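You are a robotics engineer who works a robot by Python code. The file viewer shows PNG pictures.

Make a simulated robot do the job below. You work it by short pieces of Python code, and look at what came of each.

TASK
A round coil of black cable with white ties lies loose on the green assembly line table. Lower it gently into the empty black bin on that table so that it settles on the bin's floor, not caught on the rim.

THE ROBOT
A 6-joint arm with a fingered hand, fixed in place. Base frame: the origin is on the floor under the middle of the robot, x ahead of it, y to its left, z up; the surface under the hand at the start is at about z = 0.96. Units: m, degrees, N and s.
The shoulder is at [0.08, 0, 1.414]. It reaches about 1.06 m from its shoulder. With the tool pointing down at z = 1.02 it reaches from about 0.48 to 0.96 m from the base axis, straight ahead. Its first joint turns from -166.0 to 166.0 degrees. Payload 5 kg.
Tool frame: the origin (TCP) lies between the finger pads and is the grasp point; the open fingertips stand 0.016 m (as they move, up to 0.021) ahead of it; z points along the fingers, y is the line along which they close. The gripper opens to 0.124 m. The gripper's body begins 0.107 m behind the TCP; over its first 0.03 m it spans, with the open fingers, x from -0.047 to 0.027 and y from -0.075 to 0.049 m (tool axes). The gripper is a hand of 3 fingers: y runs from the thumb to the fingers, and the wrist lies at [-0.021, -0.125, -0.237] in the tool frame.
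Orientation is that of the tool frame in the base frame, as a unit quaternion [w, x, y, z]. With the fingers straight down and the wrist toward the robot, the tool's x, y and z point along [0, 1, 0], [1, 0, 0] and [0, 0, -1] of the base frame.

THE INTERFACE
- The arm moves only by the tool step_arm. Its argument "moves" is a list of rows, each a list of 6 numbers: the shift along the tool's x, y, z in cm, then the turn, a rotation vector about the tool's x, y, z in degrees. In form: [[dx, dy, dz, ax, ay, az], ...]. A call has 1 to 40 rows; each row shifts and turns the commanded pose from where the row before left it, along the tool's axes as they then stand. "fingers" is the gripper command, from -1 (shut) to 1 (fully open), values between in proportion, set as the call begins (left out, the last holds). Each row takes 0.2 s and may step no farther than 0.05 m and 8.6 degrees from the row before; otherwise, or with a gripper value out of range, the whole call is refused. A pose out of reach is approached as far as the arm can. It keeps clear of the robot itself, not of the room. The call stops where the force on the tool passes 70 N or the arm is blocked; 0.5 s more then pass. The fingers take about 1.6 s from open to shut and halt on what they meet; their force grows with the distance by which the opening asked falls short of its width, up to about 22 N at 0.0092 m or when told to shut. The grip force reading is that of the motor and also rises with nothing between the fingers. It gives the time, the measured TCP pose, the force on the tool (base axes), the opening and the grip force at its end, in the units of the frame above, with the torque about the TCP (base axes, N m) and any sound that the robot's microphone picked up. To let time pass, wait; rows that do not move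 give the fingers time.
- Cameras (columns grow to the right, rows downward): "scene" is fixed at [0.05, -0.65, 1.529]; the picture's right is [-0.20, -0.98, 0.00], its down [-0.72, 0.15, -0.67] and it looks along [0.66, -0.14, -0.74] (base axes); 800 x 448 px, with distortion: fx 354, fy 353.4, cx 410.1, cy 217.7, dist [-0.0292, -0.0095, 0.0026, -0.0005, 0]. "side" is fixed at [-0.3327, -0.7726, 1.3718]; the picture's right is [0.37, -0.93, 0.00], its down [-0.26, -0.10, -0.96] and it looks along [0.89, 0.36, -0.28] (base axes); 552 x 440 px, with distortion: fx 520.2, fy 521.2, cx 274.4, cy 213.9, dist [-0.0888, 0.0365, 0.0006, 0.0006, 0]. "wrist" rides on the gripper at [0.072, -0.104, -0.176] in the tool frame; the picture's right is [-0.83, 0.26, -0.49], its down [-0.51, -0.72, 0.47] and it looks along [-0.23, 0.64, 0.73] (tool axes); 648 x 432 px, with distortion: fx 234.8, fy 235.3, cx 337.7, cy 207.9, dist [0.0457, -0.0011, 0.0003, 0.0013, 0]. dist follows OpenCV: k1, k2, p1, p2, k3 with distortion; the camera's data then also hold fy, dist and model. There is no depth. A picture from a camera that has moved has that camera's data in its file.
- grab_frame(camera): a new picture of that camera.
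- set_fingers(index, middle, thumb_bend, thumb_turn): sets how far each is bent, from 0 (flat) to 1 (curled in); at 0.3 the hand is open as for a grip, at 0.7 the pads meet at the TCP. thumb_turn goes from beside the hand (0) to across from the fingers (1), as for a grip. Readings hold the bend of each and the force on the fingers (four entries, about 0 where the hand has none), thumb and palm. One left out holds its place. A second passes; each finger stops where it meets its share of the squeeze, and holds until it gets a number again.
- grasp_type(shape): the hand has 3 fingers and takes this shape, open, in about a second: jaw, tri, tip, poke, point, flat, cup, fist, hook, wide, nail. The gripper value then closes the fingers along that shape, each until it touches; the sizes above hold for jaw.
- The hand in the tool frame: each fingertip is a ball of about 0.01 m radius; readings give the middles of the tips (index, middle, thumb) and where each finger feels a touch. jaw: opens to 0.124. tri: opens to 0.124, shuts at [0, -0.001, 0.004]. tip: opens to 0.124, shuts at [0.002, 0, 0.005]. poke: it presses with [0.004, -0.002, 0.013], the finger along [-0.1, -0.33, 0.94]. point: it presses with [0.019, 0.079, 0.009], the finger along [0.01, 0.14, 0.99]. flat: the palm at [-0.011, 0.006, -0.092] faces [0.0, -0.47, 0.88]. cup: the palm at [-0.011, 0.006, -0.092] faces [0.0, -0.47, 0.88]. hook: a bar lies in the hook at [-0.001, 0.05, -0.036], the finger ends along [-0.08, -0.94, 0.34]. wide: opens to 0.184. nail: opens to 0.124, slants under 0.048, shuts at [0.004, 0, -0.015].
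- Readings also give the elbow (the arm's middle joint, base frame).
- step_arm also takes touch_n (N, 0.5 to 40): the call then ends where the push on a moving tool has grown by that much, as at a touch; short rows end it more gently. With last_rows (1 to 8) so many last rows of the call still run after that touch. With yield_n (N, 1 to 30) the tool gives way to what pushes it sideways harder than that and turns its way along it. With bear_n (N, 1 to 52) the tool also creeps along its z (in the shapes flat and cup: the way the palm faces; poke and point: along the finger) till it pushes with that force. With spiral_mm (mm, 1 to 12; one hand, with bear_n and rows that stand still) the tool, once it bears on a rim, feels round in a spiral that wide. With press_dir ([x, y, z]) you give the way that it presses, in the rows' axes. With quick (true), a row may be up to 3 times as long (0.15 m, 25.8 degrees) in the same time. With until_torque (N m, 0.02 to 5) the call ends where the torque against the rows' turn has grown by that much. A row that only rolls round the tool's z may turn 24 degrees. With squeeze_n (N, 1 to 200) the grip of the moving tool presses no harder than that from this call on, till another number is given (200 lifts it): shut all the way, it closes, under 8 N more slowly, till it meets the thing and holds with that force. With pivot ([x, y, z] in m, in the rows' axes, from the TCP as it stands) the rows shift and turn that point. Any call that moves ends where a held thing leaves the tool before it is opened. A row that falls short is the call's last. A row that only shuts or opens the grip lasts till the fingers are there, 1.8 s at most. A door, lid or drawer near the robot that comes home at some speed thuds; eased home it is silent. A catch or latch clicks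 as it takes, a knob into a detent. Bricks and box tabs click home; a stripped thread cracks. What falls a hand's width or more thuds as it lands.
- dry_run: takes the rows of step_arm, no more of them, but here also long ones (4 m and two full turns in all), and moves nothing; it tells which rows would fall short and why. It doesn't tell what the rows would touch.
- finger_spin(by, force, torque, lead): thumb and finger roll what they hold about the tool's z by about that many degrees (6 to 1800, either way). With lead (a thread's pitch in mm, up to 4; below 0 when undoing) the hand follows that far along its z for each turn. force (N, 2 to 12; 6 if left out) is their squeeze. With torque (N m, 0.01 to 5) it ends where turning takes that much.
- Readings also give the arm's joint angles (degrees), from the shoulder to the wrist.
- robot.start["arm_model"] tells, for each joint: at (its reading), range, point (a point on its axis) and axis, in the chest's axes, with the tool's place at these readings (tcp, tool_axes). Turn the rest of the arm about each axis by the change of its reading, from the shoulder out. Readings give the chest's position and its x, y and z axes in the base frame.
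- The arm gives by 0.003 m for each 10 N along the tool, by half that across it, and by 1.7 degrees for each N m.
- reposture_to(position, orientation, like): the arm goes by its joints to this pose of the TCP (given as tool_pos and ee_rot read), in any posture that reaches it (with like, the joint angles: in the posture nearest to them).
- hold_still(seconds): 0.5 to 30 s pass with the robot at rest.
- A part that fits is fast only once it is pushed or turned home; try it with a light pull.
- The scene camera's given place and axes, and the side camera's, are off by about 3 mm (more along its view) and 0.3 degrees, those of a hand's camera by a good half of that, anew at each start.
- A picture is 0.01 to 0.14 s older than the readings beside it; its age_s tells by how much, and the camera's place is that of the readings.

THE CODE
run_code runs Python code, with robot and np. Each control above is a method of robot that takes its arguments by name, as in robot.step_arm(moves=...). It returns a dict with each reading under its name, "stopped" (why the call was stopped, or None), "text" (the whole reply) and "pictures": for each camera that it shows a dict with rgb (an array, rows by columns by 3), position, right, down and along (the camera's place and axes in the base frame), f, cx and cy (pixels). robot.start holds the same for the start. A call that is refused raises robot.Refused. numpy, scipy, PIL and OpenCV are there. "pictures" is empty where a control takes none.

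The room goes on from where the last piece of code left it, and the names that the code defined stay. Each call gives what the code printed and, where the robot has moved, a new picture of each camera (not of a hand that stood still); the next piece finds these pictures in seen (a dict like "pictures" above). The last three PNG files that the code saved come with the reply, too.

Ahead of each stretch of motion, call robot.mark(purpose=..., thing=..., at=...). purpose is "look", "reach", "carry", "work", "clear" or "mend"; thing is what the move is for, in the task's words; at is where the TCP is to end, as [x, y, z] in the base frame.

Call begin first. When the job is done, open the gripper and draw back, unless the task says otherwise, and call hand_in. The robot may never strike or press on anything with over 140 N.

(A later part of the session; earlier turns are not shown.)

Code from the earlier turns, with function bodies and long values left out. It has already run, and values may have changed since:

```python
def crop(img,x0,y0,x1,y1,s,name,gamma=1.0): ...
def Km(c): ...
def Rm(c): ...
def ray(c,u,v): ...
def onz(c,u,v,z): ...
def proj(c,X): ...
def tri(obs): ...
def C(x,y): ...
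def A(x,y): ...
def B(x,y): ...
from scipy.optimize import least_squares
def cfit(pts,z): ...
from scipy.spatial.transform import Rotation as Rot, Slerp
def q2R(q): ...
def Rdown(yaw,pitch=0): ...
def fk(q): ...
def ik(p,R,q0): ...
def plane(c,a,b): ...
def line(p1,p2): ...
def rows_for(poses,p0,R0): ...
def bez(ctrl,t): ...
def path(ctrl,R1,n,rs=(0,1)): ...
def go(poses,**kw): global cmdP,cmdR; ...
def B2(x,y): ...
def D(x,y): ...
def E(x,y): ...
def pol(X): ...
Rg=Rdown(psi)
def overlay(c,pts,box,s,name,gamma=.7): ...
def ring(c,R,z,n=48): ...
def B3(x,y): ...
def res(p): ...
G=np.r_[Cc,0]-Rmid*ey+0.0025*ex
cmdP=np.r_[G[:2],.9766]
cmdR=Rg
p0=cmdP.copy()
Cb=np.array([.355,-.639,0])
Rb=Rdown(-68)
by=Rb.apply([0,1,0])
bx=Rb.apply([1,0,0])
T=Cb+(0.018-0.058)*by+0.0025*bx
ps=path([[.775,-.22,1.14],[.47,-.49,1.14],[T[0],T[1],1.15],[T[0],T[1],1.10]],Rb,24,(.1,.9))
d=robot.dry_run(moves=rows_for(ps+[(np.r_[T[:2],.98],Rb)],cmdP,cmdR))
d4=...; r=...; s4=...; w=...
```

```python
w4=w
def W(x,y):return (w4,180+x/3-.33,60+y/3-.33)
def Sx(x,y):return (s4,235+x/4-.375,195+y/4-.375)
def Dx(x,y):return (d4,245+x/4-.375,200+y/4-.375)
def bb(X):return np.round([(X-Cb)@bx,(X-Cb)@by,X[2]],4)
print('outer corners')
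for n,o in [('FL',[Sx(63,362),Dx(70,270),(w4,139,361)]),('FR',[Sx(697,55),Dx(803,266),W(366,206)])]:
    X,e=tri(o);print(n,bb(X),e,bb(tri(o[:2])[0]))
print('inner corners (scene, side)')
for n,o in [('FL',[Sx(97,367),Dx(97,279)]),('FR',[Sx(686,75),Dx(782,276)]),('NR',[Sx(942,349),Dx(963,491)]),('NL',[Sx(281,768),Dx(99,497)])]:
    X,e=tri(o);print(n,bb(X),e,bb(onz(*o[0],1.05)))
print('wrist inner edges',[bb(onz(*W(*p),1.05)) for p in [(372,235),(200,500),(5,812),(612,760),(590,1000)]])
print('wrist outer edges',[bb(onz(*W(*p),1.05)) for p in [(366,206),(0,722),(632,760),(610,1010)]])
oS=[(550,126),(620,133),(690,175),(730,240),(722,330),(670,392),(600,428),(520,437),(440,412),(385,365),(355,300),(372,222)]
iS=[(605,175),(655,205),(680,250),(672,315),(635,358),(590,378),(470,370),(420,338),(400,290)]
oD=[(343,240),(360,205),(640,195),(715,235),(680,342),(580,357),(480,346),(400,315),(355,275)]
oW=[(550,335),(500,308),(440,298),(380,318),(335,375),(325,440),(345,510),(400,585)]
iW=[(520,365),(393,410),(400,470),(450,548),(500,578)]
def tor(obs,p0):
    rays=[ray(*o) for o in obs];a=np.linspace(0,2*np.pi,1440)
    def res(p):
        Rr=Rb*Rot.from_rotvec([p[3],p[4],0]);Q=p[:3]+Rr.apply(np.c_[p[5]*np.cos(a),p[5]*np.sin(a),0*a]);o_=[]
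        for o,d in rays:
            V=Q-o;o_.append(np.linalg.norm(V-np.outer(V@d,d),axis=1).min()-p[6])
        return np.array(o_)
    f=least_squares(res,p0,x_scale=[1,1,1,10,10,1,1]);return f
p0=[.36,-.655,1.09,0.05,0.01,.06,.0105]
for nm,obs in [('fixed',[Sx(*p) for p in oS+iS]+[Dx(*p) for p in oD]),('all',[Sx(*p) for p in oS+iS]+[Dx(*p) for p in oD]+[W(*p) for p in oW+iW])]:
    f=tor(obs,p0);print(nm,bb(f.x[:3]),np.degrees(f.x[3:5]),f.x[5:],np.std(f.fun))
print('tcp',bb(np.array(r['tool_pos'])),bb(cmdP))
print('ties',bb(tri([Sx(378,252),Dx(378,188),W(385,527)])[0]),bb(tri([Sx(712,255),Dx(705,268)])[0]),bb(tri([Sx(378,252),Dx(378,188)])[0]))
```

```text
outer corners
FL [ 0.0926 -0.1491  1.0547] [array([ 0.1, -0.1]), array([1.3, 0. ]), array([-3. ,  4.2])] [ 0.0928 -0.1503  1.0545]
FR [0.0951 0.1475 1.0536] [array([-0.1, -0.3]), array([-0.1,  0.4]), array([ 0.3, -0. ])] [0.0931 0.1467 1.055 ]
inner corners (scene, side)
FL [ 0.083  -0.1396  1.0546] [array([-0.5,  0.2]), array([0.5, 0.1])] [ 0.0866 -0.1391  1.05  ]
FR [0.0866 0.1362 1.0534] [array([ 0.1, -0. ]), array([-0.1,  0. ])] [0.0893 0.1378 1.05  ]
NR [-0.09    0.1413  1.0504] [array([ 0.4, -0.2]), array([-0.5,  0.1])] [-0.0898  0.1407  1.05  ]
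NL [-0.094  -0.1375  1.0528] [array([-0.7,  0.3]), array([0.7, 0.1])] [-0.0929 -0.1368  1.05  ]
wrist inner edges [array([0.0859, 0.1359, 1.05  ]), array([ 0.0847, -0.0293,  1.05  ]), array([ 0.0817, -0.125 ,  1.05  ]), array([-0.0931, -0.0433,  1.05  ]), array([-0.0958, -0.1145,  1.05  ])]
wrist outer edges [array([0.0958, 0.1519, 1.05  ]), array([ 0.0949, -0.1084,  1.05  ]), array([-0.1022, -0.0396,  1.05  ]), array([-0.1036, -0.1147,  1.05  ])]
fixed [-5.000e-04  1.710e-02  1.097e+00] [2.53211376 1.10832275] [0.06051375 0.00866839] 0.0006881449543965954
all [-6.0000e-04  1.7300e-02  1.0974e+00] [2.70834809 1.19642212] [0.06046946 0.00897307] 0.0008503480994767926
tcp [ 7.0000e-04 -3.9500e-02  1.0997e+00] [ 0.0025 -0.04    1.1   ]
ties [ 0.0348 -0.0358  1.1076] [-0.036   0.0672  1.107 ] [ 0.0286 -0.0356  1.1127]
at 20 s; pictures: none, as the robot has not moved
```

```python
Rl=Rb*Rot.from_rotvec(np.radians([-2.5,-1.0,0]))
T2=np.r_[cmdP[:2]-0.003*bx[:2],0]
robot.mark(purpose='carry',thing='coil of black cable onto the floor of the black bin',at=[float(T2[0]),float(T2[1]),.981])
ps=path([[T2[0],T2[1],1.08],[T2[0],T2[1],1.06],[T2[0],T2[1],.996]],Rl,10,(0,.6))
r=go(ps)
if not r['stopped'] and abs(r['ft_force'][2]+1.1)<2:
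    ps=[(np.r_[T2[:2],z],Rl) for z in [.993,.990,.988,.9865,.985,.9835,.982,.9808,.9796,.9784,.9772,.976,.975]]
    r=go(ps,touch_n=2)
w=robot.grab_frame(camera='wrist')['pictures']['wrist']
s5=robot.grab_frame(camera='scene')['pictures']['scene']
crop(w['rgb'],260,140,420,330,5,'a.png',.6)
crop(s5['rgb'],235,195,495,425,4,'c.png',.6)
```

```text
time: 22.1
tool_pos: [0.3374, -0.6042, 0.9954]
ee_rot: [0.025, 0.981, 0.191, -0.005]
ft_force: [-0.1, -0.2, -1.6]
torque: [0.08, 0.04, -0.03]
opening: 0.0184
finger_force: 16.0
shape: wide
bend: [0.65, 0.64, 0.63, 1.0]
finger forces: [9.2, 6.4, 0.0, 0.0, 15.1, 0.0]
fingertips: [[0.0086, 0.0158, 0.0056], [-0.0152, 0.019, 0.0055], [0.0004, -0.0221, 0.0023]]
touch: [[0.013, 0.0103, 0.0048], [-0.0182, 0.0128, 0.0038], [0.0018, -0.014, 0.004]]
joint angles: [68.5, 22.9, 0.0, 102.7, -0.5, -85.8, -0.9]
elbow: [0.1517, -0.1854, 1.046]
joints allow a turn about the tool's z of: [90.0, -100.0]
chest position: [0.0004, -0.001, 1.4133]
chest axes: [[1.0, 0.0, 0.0], [0.0, 1.0, 0.0001], [0.0, -0.0001, 1.0]]
time: 24.6
tool_pos: [0.3388, -0.6038, 0.9815]
ee_rot: [0.025, 0.981, 0.191, -0.005]
ft_force: [0.3, -0.6, -0.7]
torque: [0.04, 0.04, -0.02]
opening: 0.0184
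finger_force: 15.8
shape: wide
bend: [0.65, 0.64, 0.63, 1.0]
finger forces: [9.3, 6.6, 0.0, 0.0, 15.2, 0.1]
fingertips: [[0.0086, 0.0158, 0.0056], [-0.0152, 0.019, 0.0055], [0.0004, -0.0221, 0.0023]]
touch: [[0.0138, 0.0098, 0.0054], [-0.0169, 0.0114, 0.0035], [0.0014, -0.0144, 0.0041]]
joint angles: [68.4, 21.9, 0.0, 101.6, -0.5, -83.8, -0.9]
elbow: [0.1488, -0.1783, 1.0413]
joints allow a turn about the tool's z of: [90.0, -110.0]
chest position: [0.0004, -0.001, 1.4133]
chest axes: [[1.0, 0.0, 0.0], [0.0, 1.0, 0.0001], [0.0, -0.0001, 1.0]]
stopped in row 10: the force on the tool changed by as much as was asked; the commanded pose now lies on the row's line, as far along as the tool got
at 25 s; pictures: scene, wrist, side, a.png, c.png
```

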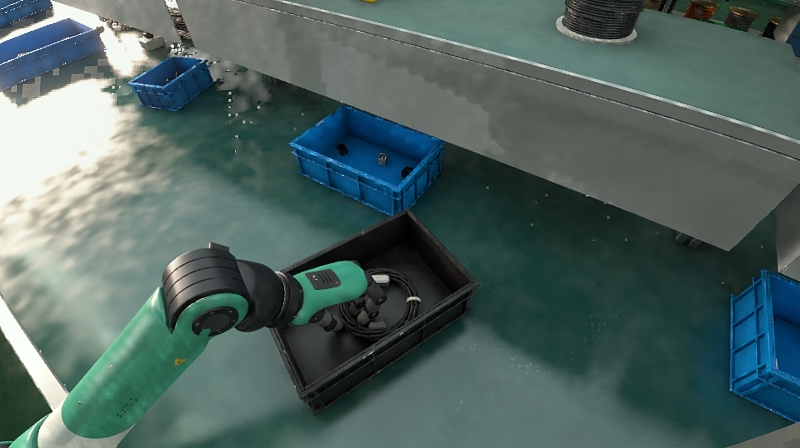

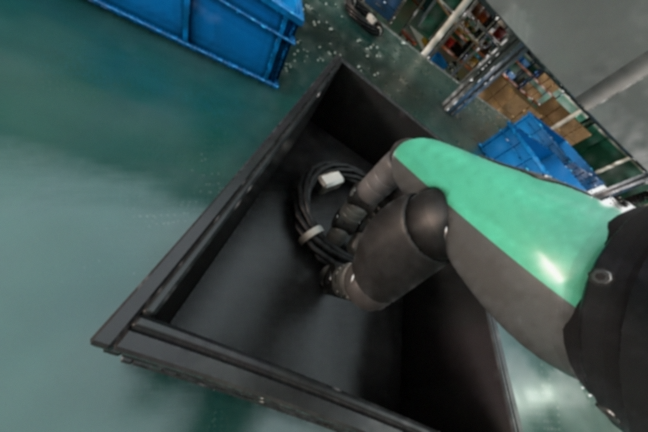

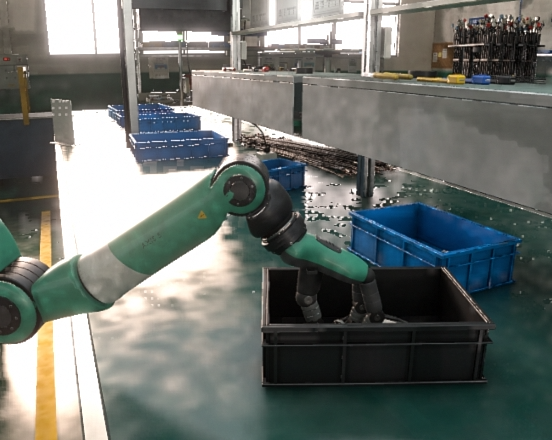

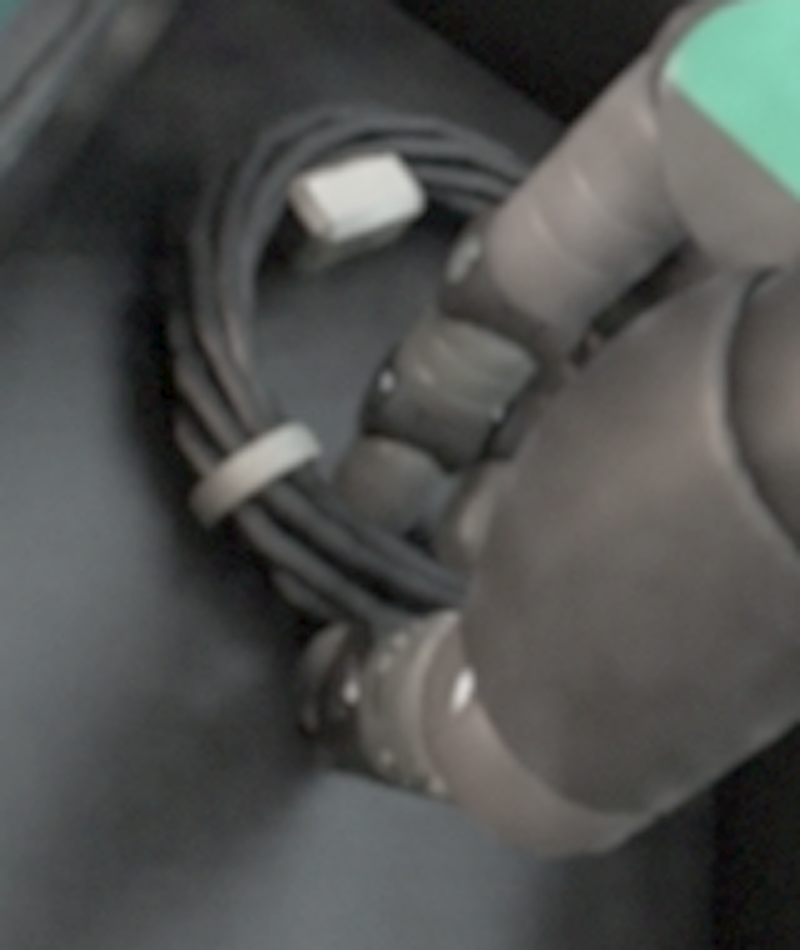

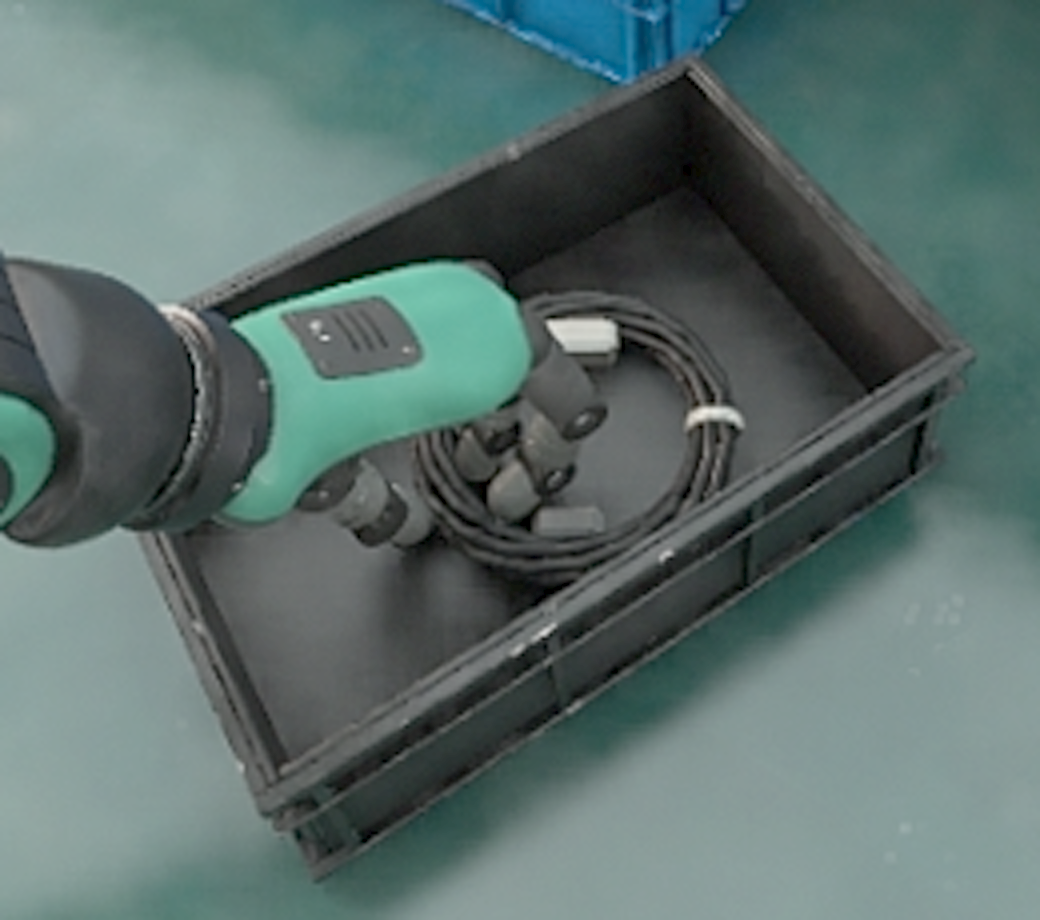

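```python
cmdP=np.r_[T2[:2],.9815];cmdR=Rl
E_=np.r_[T2[:2]+0.02*by[:2]*0,1.18]
robot.mark(purpose='clear',thing='coil of black cable',at=[float(v) for v in E_])
p0=cmdP.copy()
ps=[(p0,Rl)]*5+[(p0+[0,0,dz],Rl) for dz in (.003,.010,.021,.034,.045)]
r=go(ps,fingers=-0.48)
if not r['stopped'] and max(r['finger forces'])<.5:
    r=go(path([E_],Rl,8),fingers=0.4)
w=robot.grab_frame(camera='wrist')['pictures']['wrist']
s6=robot.grab_frame(camera='scene')['pictures']['scene'];d6=robot.grab_frame(camera='side')['pictures']['side']
crop(w['rgb'],150,130,420,400,3,'a.png',.6)
crop(d6['rgb'],245,200,505,400,4,'b.png',.6)
crop(s6['rgb'],235,195,495,425,4,'c.png',.6)
```

```text
time: 28.0
tool_pos: [0.3369, -0.6027, 1.0276]
ee_rot: [0.025, 0.981, 0.191, -0.005]
ft_force: [-0.2, 0.6, -0.2]
torque: [0.01, -0.01, 0.02]
opening: 0.0473
finger_force: 0.0
shape: wide
bend: [0.55, 0.55, 0.55, 1.0]
finger forces: [0.0, 0.0, 0.0, 0.1, 0.1, 0.0]
fingertips: [[0.0082, 0.0339, 0.0047], [-0.015, 0.0335, 0.0056], [-0.0005, -0.0347, 0.0038]]
joint angles: [68.5, 25.0, 0.0, 104.7, -0.5, -90.0, -1.0]
elbow: [0.1579, -0.1971, 1.0525]
joints allow a turn about the tool's z of: [80.0, -90.0]
chest position: [0.0004, -0.001, 1.4133]
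chest axes: [[1.0, 0.0, 0.0], [0.0, 1.0, 0.0001], [0.0, -0.0001, 1.0]]
time: 29.9
tool_pos: [0.3381, -0.6023, 1.1797]
ee_rot: [0.025, 0.981, 0.191, -0.005]
ft_force: [-0.1, -0.1, 0.0]
torque: [-0.03, 0.02, 0.01]
opening: 0.1283
finger_force: 0.0
shape: wide
bend: [0.29, 0.29, 0.35, 0.97]
finger forces: [0.0, 0.1, 0.1, 0.0, 0.0, 0.1]
fingertips: [[0.0087, 0.0739, 0.0032], [-0.0148, 0.0741, 0.0034], [0.0001, -0.0747, 0.0011]]
joint angles: [68.4, 39.5, 0.0, 109.2, -0.6, -109.0, -1.1]
elbow: [0.1864, -0.2756, 1.119]
joints allow a turn about the tool's z of: [40.0, -50.0]
chest position: [0.0004, -0.001, 1.4133]
chest axes: [[1.0, 0.0, 0.0], [0.0, 1.0, 0.0001], [0.0, -0.0001, 1.0]]
at 30 s; pictures: scene, wrist, side, a.png, b.png, c.png
```

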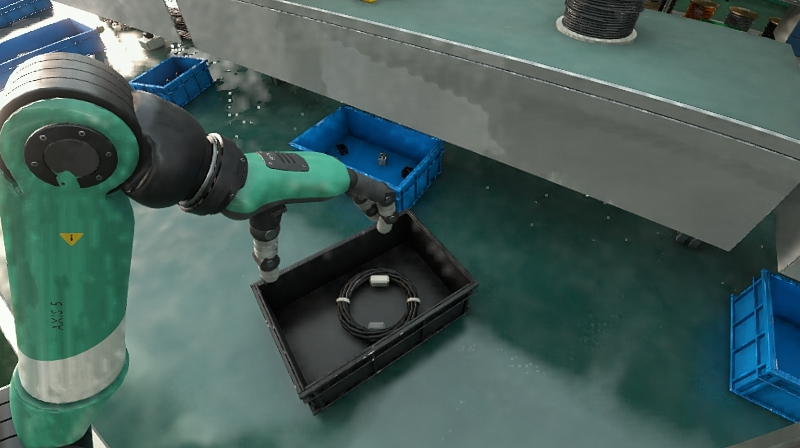

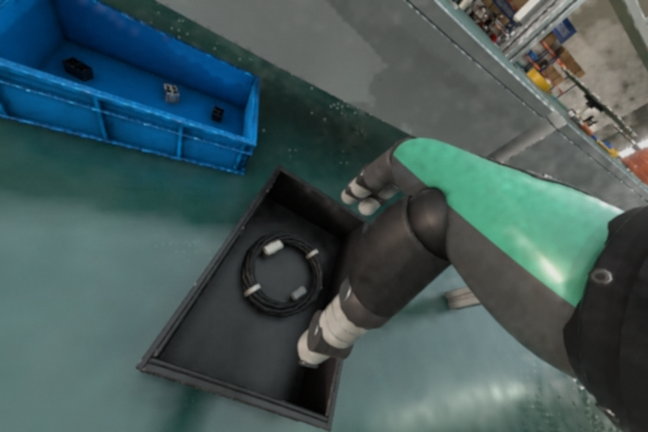

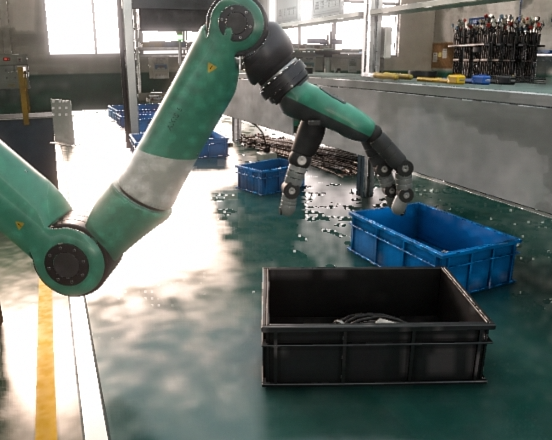

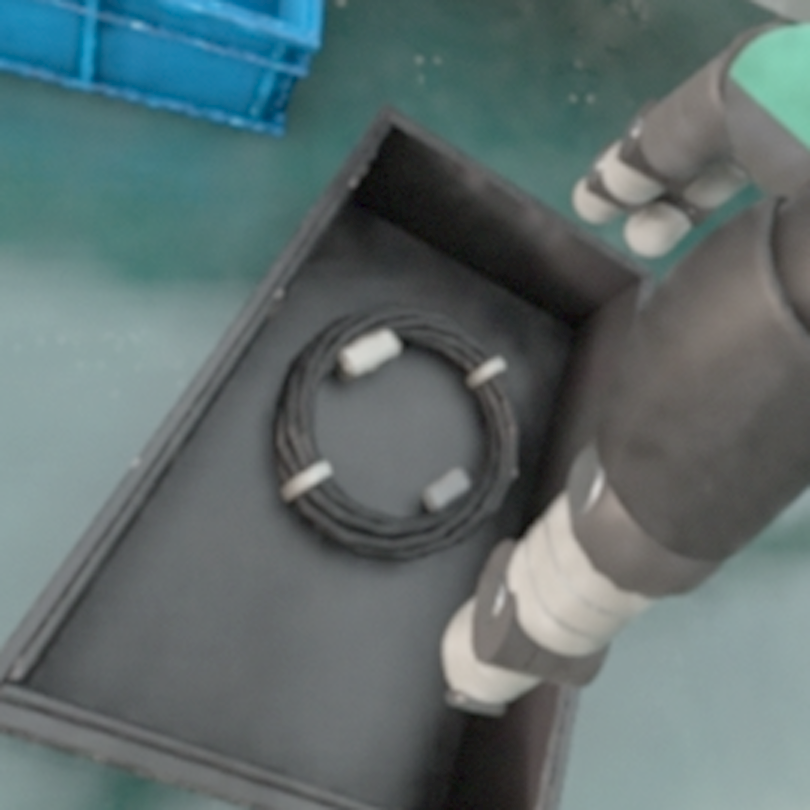

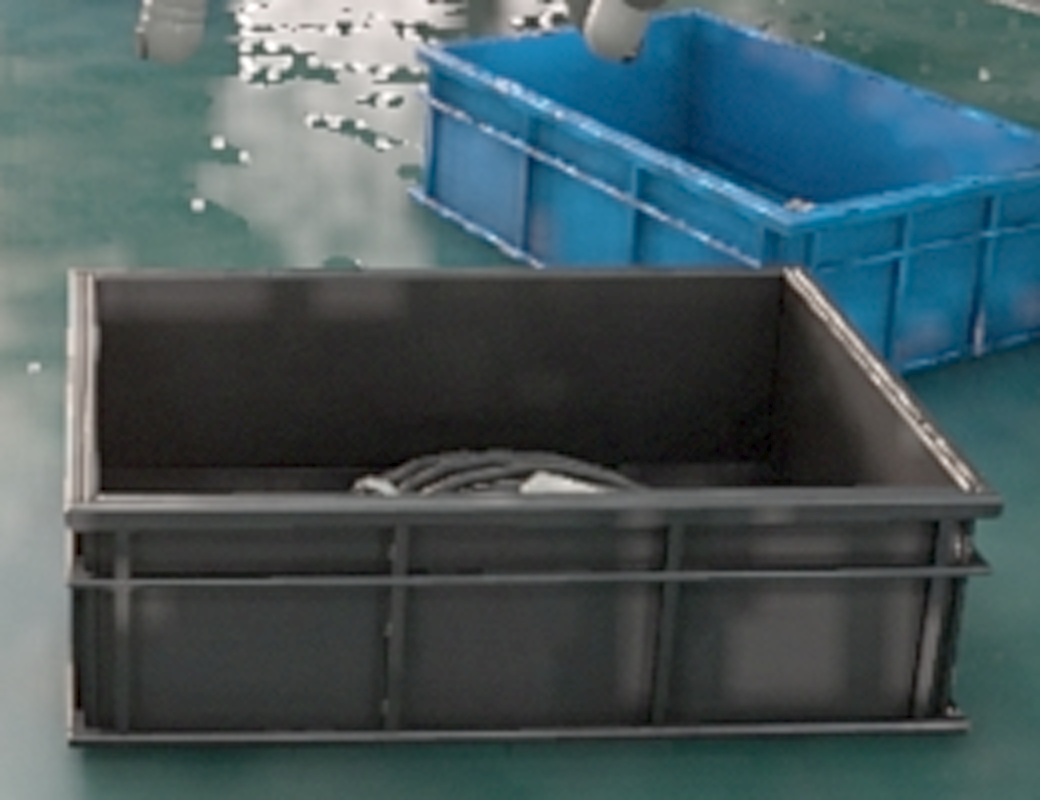

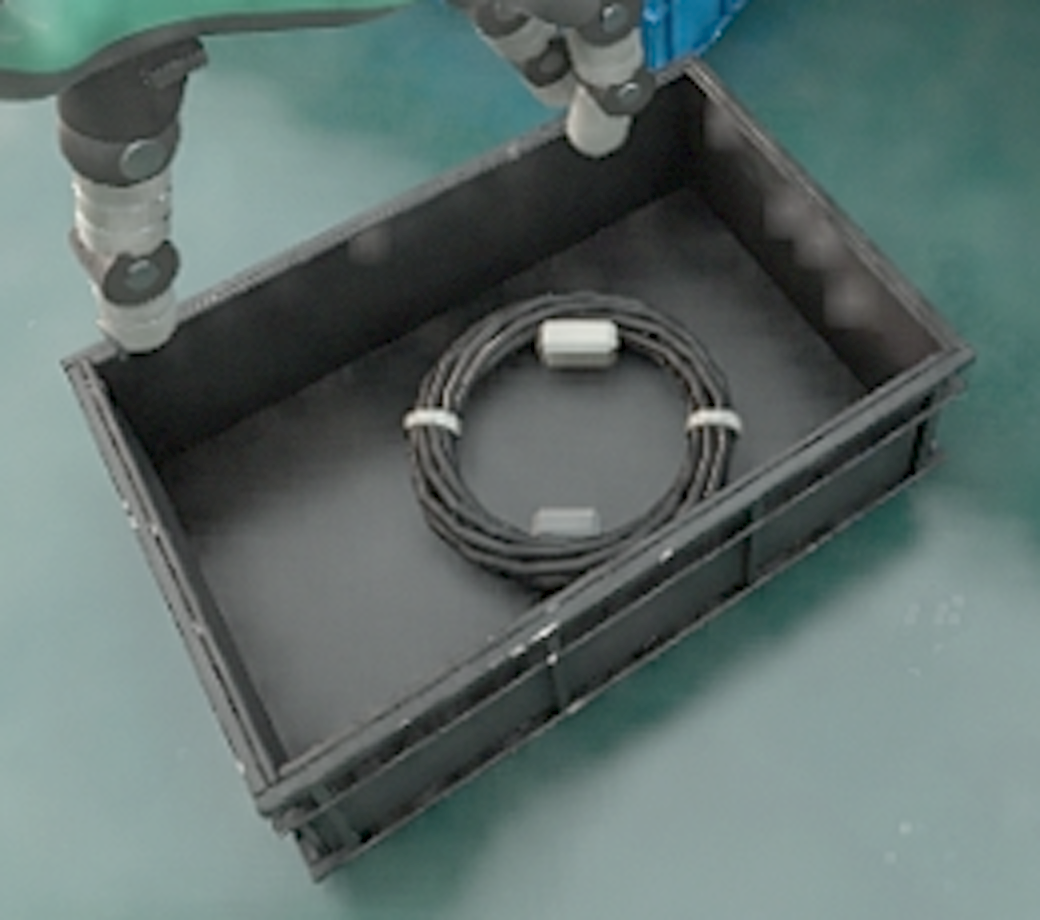

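Request:
hand_in()

```text
Handed in.
```

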